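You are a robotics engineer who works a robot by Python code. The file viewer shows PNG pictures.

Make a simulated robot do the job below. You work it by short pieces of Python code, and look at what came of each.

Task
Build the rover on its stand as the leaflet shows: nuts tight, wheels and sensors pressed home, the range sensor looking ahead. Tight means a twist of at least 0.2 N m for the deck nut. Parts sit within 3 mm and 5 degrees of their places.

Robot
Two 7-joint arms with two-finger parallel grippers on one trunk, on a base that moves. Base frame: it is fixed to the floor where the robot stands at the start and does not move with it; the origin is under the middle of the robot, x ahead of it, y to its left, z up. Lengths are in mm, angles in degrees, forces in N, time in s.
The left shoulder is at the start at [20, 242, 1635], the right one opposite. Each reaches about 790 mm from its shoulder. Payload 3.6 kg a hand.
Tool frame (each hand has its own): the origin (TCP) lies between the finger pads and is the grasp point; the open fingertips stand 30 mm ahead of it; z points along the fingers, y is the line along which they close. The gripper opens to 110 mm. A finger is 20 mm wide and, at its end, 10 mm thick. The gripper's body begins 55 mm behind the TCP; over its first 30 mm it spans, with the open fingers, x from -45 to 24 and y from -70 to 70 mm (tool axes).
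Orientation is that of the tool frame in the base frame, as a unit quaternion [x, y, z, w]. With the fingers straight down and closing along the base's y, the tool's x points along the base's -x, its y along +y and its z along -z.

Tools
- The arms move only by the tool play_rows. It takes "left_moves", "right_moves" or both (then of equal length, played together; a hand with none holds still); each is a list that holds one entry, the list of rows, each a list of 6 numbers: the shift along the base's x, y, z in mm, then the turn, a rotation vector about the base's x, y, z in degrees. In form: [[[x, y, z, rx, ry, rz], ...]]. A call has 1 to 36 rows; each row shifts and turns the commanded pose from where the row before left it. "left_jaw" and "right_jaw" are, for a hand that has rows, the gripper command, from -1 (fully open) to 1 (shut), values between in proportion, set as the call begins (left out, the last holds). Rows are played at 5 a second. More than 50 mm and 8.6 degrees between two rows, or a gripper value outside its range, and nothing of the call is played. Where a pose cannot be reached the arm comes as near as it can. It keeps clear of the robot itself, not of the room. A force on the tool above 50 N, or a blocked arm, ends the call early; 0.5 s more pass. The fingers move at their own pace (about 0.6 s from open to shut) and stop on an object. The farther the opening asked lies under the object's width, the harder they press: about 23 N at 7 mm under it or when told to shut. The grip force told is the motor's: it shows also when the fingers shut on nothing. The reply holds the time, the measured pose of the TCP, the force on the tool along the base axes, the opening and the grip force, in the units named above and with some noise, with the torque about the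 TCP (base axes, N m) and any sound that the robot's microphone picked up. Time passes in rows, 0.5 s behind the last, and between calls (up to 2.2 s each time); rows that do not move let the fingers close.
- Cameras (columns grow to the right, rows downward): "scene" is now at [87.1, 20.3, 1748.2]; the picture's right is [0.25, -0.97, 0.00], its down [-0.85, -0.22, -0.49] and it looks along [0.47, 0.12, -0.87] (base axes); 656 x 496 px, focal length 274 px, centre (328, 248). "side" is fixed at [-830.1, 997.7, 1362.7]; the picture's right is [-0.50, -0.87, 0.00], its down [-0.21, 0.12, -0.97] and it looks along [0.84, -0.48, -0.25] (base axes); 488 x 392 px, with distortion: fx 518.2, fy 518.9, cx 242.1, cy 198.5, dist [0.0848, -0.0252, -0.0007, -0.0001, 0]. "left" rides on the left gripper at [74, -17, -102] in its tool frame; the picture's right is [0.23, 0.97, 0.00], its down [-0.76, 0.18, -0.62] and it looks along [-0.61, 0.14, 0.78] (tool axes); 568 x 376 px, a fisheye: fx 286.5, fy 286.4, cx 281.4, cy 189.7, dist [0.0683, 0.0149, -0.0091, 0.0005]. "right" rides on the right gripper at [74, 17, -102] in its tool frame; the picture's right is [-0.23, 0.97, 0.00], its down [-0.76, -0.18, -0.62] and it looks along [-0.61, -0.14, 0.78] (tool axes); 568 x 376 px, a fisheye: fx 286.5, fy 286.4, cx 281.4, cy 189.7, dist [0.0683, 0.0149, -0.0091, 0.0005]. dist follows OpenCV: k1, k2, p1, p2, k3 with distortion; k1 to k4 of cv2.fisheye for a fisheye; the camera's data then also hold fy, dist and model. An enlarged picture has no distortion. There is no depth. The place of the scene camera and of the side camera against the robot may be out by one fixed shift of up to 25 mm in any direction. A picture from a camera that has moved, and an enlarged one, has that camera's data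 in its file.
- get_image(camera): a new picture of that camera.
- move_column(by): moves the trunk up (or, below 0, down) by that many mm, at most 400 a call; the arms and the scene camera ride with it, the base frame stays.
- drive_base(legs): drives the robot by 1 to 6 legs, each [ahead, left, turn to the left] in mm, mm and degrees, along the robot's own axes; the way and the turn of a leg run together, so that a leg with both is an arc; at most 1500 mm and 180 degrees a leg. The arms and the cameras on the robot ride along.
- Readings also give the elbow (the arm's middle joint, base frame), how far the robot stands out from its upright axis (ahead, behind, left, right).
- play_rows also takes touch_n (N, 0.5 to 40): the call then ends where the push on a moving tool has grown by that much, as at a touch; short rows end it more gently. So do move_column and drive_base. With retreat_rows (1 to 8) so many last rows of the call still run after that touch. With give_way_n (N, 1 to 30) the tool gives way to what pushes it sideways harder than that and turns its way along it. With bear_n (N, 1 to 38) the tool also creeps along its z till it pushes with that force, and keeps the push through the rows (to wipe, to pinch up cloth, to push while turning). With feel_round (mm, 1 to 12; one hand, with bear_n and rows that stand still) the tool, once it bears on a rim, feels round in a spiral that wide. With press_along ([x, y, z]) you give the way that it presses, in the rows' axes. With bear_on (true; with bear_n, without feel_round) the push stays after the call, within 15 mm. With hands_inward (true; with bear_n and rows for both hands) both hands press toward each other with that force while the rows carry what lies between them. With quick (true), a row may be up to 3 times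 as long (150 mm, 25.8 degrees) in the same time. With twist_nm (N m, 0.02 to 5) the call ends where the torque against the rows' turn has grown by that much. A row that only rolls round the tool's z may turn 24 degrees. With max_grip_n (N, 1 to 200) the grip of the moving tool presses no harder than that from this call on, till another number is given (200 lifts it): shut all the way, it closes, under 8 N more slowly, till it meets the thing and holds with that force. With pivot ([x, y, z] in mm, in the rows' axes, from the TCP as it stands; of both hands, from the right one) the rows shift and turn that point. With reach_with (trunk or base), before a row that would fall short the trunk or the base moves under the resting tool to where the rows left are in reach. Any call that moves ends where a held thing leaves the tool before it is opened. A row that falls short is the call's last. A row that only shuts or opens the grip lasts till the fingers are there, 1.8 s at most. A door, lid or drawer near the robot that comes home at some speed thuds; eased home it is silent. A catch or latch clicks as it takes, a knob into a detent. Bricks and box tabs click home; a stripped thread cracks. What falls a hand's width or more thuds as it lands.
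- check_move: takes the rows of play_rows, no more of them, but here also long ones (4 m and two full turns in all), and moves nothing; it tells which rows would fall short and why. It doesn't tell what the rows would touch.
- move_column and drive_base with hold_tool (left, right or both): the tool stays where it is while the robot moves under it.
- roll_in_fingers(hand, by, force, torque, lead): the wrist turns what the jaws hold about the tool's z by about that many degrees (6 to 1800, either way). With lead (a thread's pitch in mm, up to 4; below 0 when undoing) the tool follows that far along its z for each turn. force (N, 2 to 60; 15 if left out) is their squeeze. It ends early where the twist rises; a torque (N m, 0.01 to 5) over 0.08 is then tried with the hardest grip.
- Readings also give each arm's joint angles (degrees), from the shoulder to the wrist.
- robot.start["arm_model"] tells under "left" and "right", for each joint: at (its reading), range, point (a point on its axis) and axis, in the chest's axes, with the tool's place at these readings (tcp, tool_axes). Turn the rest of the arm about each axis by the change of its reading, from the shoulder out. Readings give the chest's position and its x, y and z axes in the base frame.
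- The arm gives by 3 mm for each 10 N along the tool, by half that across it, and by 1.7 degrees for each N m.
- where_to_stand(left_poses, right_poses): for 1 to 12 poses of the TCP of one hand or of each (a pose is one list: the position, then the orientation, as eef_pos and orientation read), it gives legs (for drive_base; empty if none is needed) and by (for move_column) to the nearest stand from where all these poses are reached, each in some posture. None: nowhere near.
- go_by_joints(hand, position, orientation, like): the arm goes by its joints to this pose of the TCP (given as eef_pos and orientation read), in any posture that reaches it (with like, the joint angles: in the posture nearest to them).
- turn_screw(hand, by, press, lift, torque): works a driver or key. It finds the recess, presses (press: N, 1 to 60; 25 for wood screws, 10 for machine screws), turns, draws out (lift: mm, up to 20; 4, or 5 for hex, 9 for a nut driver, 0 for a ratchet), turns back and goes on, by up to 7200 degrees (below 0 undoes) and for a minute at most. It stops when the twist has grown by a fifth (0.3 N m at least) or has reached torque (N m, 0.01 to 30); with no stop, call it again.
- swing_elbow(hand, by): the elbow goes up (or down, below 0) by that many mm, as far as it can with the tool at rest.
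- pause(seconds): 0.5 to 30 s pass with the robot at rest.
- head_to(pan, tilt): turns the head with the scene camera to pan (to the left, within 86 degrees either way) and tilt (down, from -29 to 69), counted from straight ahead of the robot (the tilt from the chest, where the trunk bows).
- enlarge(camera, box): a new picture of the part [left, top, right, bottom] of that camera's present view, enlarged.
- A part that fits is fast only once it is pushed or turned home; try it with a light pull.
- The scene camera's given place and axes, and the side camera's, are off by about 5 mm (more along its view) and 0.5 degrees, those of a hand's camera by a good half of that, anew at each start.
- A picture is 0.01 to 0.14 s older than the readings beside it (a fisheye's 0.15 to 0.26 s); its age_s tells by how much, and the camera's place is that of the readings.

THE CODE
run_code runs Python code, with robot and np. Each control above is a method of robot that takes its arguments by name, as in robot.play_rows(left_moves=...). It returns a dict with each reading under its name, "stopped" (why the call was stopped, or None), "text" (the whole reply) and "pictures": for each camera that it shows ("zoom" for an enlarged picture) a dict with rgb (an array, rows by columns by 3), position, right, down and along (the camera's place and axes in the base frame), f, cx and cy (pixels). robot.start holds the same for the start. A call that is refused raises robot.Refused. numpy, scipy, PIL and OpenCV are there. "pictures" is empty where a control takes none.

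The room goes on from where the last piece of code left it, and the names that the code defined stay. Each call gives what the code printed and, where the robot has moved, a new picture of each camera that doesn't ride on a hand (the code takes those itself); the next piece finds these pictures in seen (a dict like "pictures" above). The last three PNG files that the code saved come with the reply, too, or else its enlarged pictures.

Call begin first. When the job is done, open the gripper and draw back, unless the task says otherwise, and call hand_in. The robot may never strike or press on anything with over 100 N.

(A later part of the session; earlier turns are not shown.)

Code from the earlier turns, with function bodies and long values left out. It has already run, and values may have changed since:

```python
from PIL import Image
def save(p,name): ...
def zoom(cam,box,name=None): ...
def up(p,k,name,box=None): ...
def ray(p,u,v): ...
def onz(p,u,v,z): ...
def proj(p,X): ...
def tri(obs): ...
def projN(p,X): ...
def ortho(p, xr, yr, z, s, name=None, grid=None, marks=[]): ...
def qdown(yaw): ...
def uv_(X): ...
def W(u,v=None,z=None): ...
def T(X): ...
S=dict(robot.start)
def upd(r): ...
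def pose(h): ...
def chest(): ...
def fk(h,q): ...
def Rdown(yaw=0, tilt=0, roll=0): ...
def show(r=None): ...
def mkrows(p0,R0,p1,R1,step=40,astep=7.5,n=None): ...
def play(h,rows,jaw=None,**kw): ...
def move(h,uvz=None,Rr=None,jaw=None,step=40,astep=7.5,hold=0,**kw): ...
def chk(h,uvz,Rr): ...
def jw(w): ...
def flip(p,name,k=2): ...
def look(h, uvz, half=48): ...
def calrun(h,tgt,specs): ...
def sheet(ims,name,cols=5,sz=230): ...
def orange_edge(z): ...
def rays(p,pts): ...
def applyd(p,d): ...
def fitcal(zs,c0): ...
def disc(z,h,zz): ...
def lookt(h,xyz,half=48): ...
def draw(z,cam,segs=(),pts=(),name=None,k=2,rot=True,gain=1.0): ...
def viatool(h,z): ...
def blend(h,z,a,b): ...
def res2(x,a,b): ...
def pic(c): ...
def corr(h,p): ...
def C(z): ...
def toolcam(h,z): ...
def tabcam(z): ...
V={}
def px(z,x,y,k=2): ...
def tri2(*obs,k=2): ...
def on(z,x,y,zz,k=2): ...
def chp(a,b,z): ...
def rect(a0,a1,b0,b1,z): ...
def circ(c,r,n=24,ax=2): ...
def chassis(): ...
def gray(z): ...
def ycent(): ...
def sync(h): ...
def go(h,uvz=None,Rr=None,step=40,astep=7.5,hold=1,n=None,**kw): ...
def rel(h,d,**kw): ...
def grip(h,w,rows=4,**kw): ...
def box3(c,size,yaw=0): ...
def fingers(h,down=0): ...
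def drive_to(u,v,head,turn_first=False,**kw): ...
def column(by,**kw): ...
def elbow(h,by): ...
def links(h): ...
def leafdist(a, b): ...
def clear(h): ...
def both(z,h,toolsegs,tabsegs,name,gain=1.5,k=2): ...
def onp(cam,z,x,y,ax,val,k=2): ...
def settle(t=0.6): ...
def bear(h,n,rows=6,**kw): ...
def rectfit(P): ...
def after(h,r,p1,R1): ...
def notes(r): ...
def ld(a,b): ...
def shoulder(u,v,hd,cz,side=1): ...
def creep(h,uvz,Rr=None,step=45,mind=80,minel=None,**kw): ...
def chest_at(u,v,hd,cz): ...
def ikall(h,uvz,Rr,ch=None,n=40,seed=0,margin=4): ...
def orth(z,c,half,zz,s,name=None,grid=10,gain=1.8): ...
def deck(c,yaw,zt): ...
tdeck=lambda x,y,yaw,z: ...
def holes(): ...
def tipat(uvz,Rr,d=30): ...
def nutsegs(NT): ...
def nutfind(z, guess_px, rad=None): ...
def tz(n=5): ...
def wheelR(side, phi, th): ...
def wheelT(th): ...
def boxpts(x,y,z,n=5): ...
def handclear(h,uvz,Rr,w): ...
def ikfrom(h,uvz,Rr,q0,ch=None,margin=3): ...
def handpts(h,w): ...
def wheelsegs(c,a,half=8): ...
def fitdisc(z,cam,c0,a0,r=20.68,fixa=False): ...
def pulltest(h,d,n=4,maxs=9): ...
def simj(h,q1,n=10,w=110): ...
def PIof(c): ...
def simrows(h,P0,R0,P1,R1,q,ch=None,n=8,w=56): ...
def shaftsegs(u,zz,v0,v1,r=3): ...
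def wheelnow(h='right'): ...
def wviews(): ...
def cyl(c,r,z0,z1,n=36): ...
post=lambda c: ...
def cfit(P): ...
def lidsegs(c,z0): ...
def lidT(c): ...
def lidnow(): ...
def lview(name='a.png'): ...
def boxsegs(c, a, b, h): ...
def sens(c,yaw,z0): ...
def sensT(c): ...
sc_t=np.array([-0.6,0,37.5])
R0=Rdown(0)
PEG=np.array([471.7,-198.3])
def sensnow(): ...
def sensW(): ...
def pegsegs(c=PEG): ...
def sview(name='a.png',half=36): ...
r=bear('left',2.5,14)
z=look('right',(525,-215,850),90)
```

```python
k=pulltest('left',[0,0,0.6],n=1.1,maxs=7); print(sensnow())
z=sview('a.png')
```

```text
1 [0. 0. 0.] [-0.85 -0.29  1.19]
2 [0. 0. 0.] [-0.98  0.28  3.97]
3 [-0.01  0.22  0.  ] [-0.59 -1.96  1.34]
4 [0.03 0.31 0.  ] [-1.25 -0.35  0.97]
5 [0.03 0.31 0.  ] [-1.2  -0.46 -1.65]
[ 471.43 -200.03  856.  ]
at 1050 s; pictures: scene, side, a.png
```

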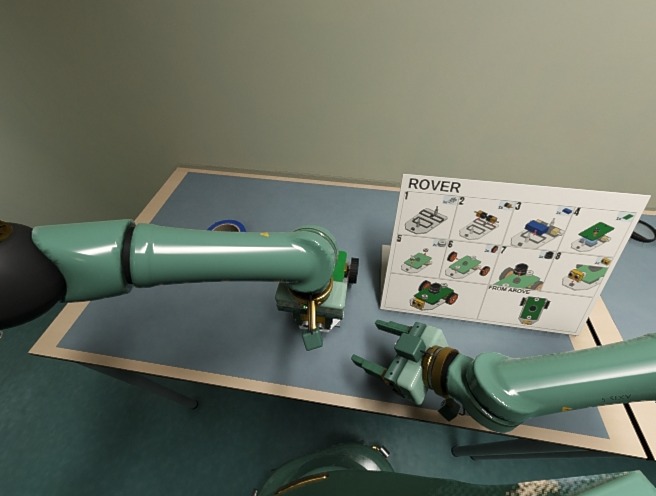

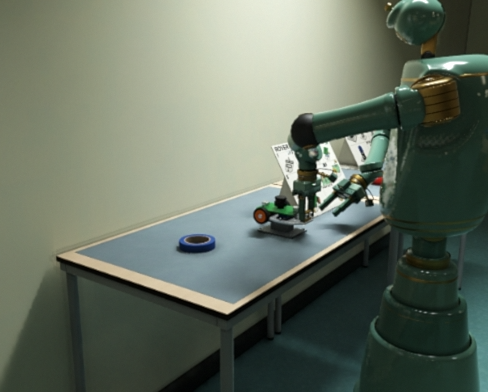

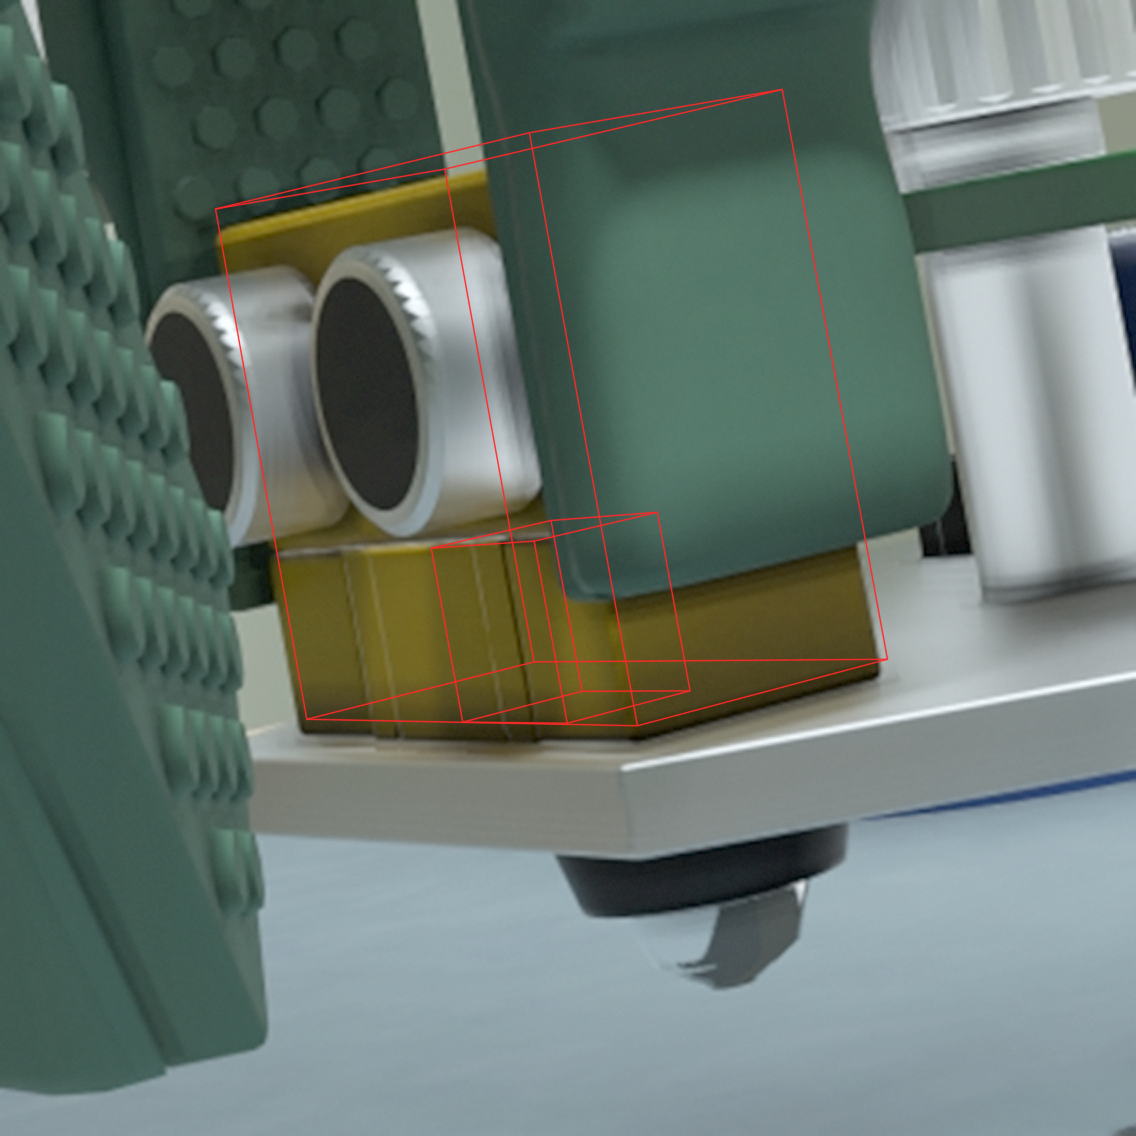

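```python
r=rel('left',[0,0,-0.5],n=1); grip('left',72,rows=6); sync('left')
r=rel('left',[0,0,40],step=5,touch_n=3); show(r)
r=go('left',(500,-198,1000),R0,step=20,jaw=-1); r=go('left',(575,-198,1000),Rdown(-10),step=20); show(r); settle()
z=look('left',(555,-198,875),150); V['fin1']=z
segs=sens(PEG,90,855)[:2]+lidsegs((569.6,-197.9),892)[-1:]+wheelsegs((603.4,-262.5,866.4),(0,1,0))[:2]+wheelsegs((603.4,-133.3,866.4),(0,-1,0))[:2]+cyl((507.6,-198),13,896.8,896.8)[:1]+cyl((631.4,-198),13,896.8,896.8)[:1]
draw(z,tabcam(z),segs,name='a.png',gain=1.3)
z=look('right',(525,-215,860),95); draw(z,tabcam(z),[],name='b.png',gain=1.5)
```

```text
left width 72.1 grip 0.0 F [-0.1   0.26  0.  ]
left uvz [ 471.06 -198.56  933.2 ] z [-0.  0. -1.] y [0. 1. 0.] F [0.29 0.42 0.4 ] w 72.1 g 0.1 elb [ 344.   49. 1213.]
right uvz [ 437.52 -324.29  882.1 ] z [ 0.38  0.72 -0.57] y [-0.88  0.47  0.  ] F [0.57 0.29 0.6 ] w 72.0 g 0.0 elb [ 410. -718. 1118.]
base [ 100.74 -293.23] 23.3 chest z 1267.4 t 1055.1
left uvz [ 575.49 -197.33  998.1 ] z [ 0.  0. -1.] y [0.17 0.99 0.  ] F [-0.17 -0.14  0.5 ] w 110.2 g 0.1 elb [ 358.   -8. 1234.]
right uvz [ 437.38 -324.12  882.3 ] z [ 0.38  0.72 -0.57] y [-0.88  0.47  0.  ] F [-0.49 -0.11 -0.7 ] w 72.0 g 0.1 elb [ 410. -718. 1118.]
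base [ 100.74 -293.23] 23.3 chest z 1267.4 t 1057.7
at 1058 s; pictures: scene, side, a.png, b.png
```

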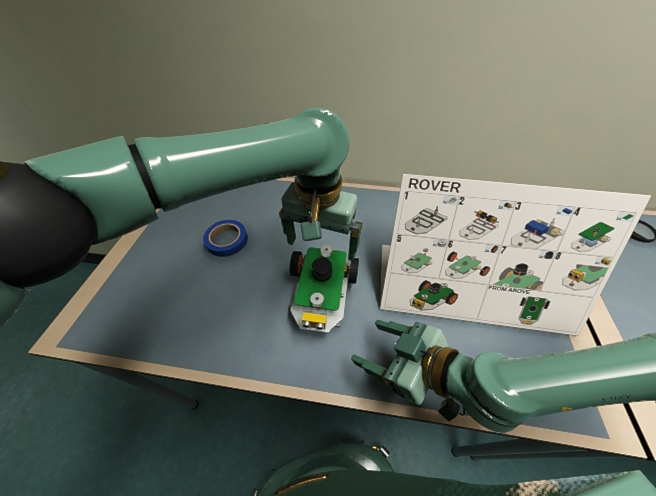

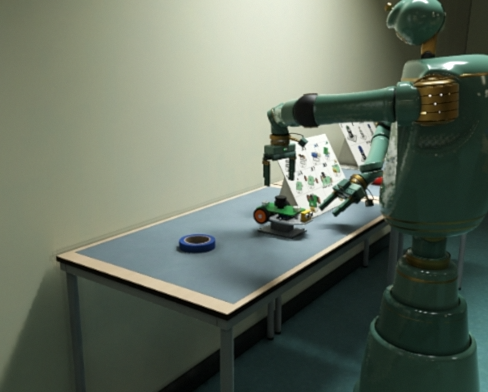

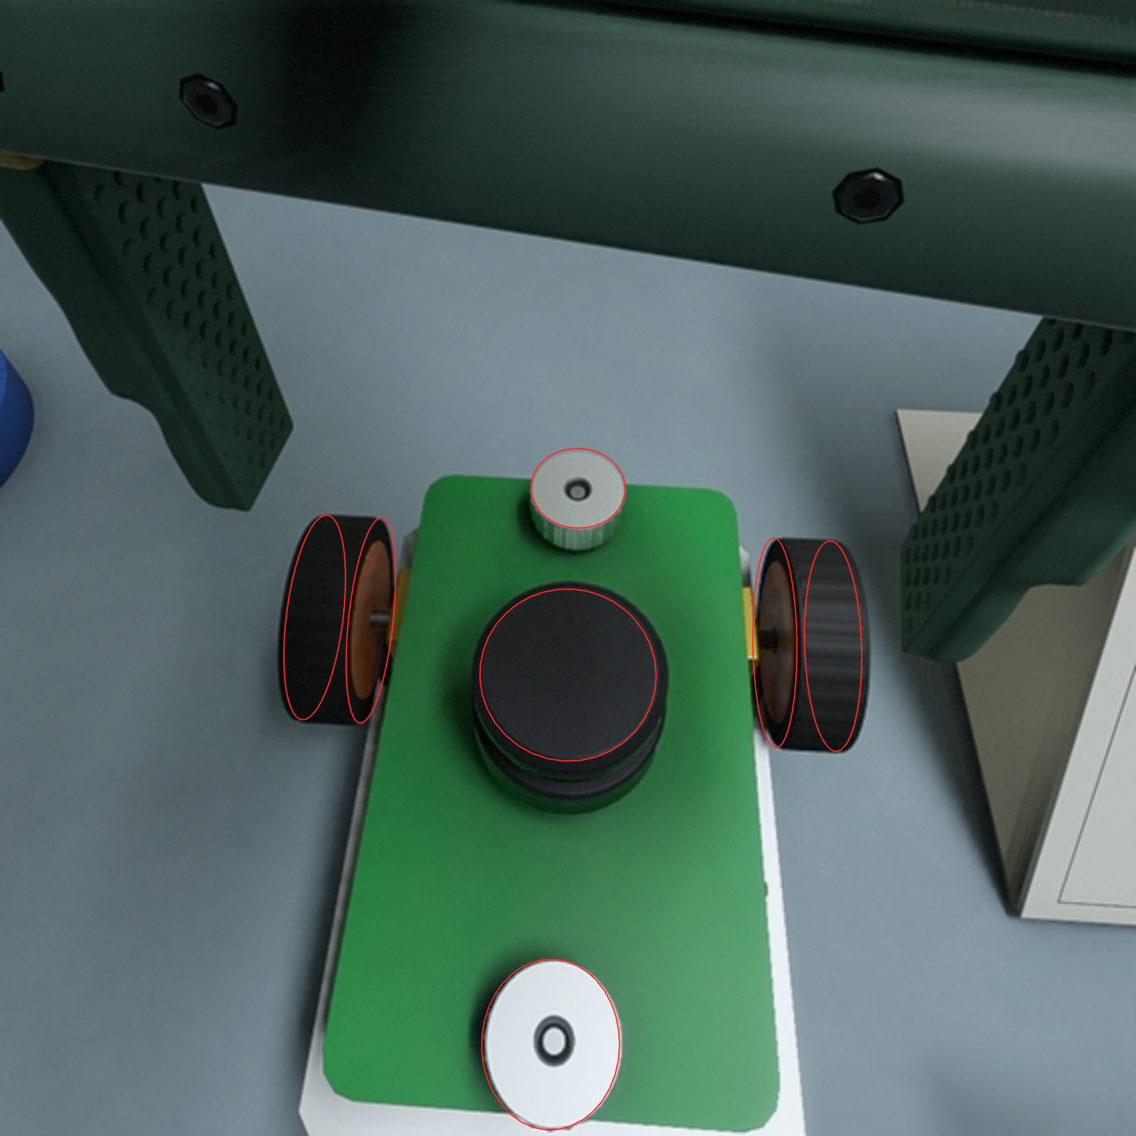

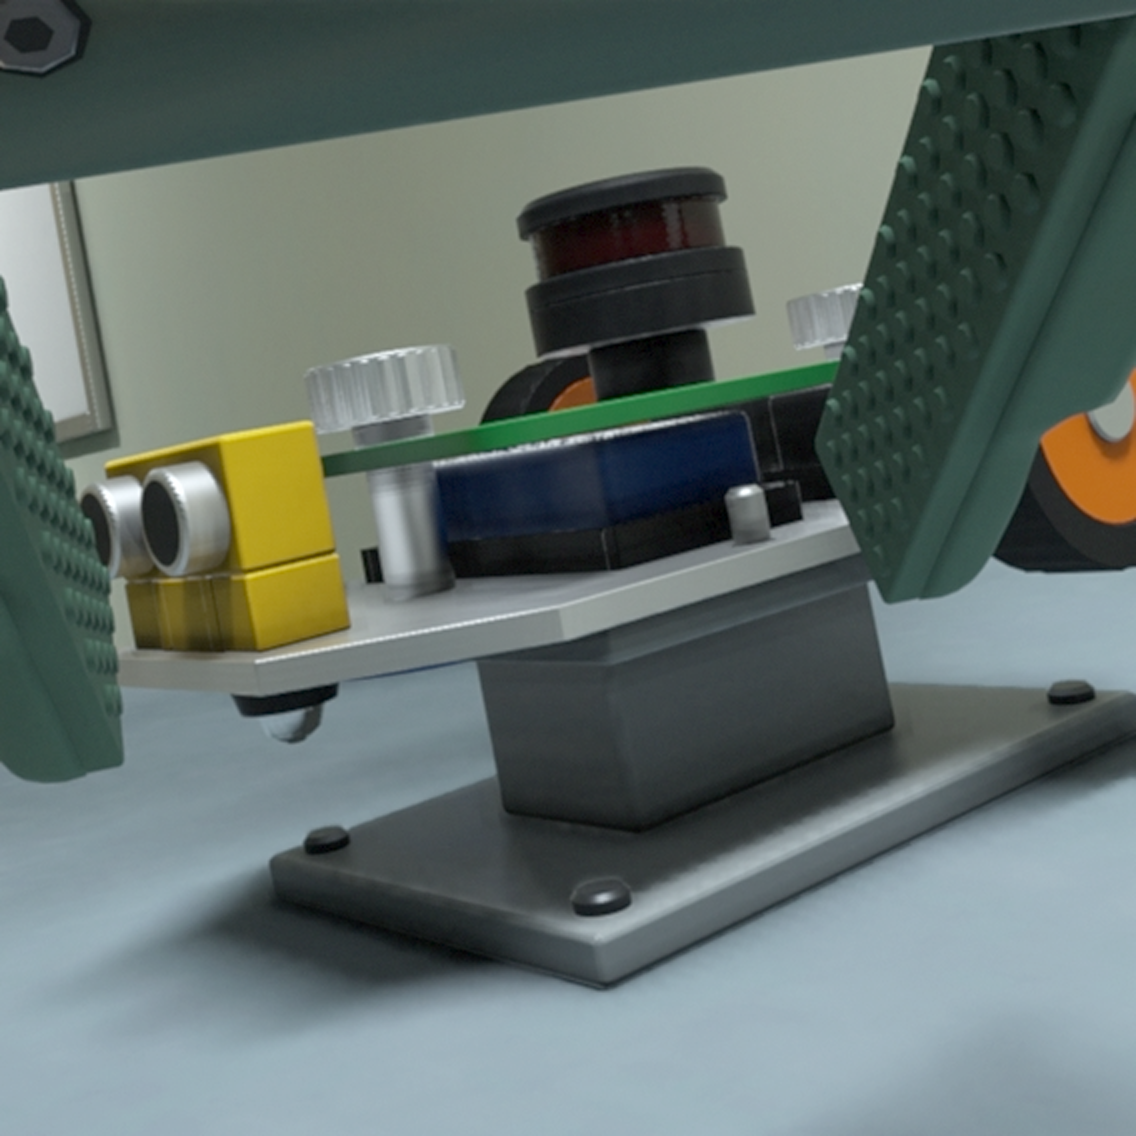

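```python
r=go('left',(500,-198,1000),R0,step=25); settle()
z=look('left',(495,-198,875),90); V['fin2']=z; draw(z,tabcam(z),sens(PEG,90,854.3)[:2]+cyl((507.6,-198),13,896.8,896.8)[:1],name='a.png',gain=1.2)
r=go('left',(420,-40,1020),R0,step=30)
grip('right',110,rows=4)
r=column(130); show(r)
r=drive_to(-80,-293,23.3); show(r)
r=upd(robot.head_to(pan=-15,tilt=42))
p=pic('scene'); a=projN(p,W(560,-198,860)); z=zoom('scene',[a[0]-50,a[1]-50,a[0]+50,a[1]+50]); Image.fromarray(np.asarray(z['rgb']).astype('uint8')).save('b.png')
```

```text
right width 109.6 grip 0.1 F [ 0.9  -0.18 -0.2 ]
left uvz [ 421.15  -39.73 1148.7 ] z [-0. -0. -1.] y [-0.  1. -0.] F [ 0.48  0.33 -0.5 ] w 110.2 g 0.0 elb [ 240.  172. 1428.]
right uvz [ 437.02 -322.97 1011.1 ] z [ 0.38  0.72 -0.57] y [-0.88  0.47  0.  ] F [0.49 0.11 0.3 ] w 109.6 g 0.0 elb [ 409. -714. 1257.]
base [ 100.74 -293.23] 23.3 chest z 1395.7 t 1065.9
left uvz [ 239.48  -44.56 1150.8 ] z [-0. -0. -1.] y [-0.  1. -0.] F [ 0.54  0.96 -0.5 ] w 110.2 g 0.1 elb [  58.  170. 1430.]
right uvz [ 257.72 -326.89 1010.3 ] z [ 0.38  0.72 -0.57] y [-0.88  0.47  0.  ] F [ 1.   -0.45 -0.1 ] w 109.6 g 0.0 elb [ 229. -718. 1258.]
base [ -78.56 -295.93] 23.6 chest z 1396.3 t 1067.7
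at 1069 s; pictures: scene, side, a.png, b.png
```

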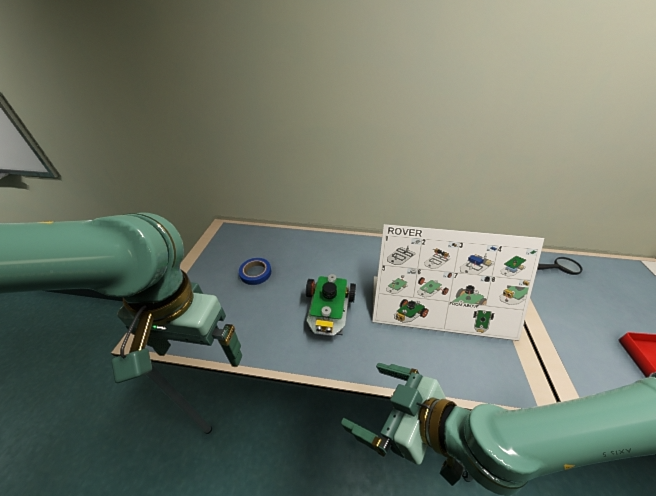

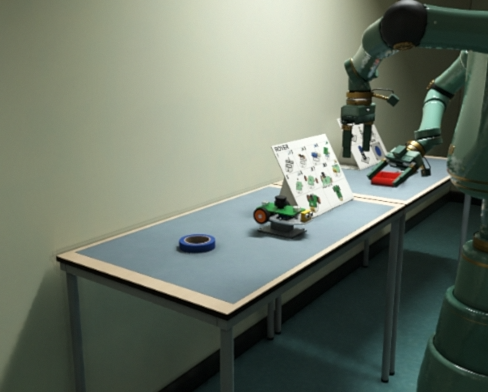

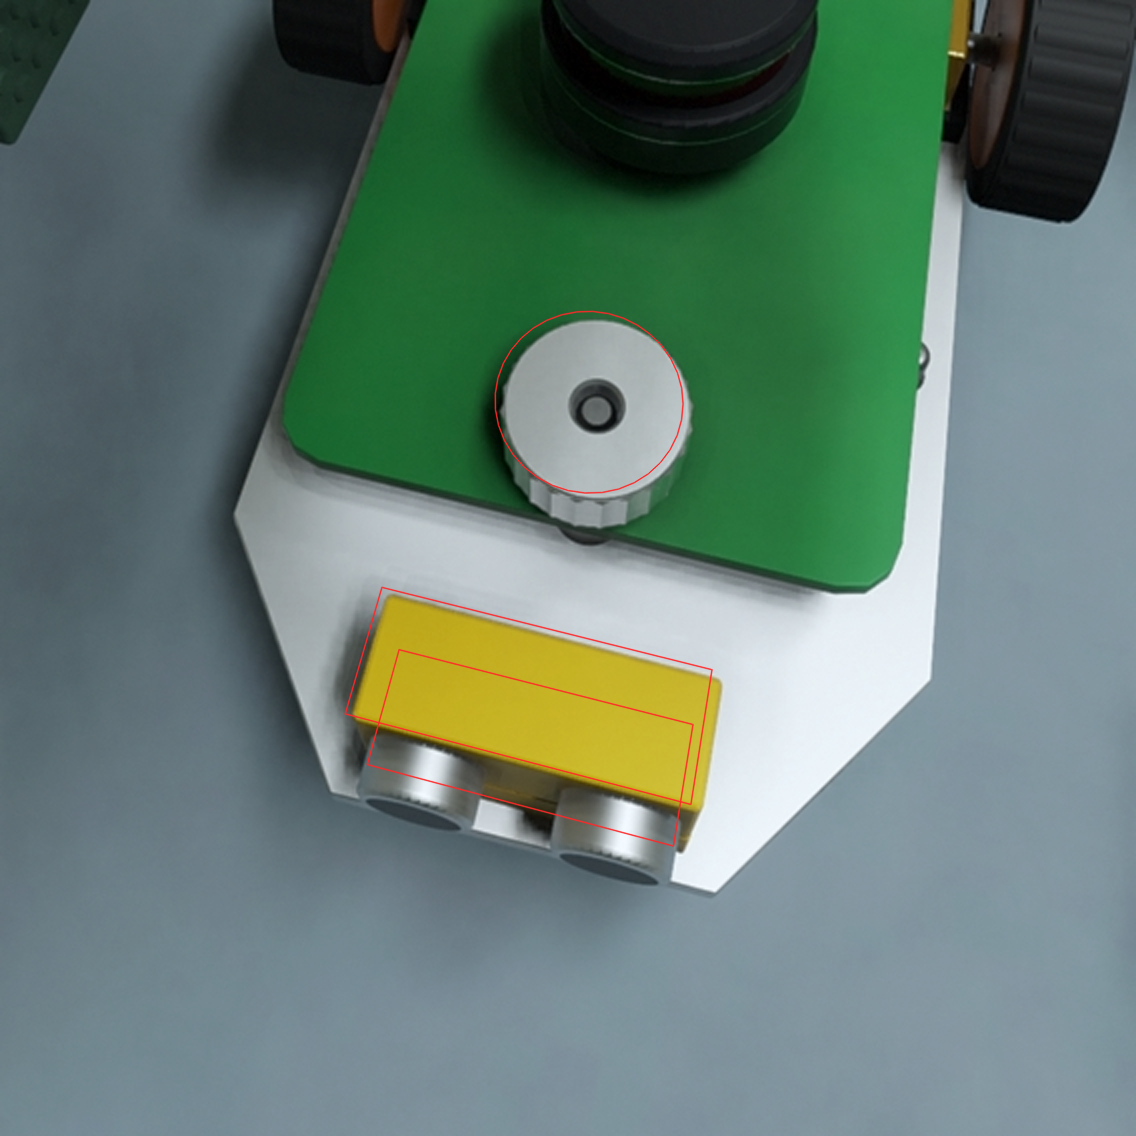

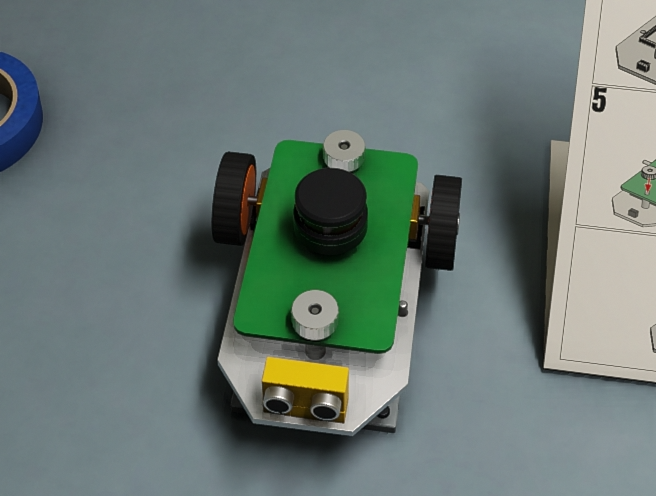

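Request:
hand_in()

```text
Handed in.
```

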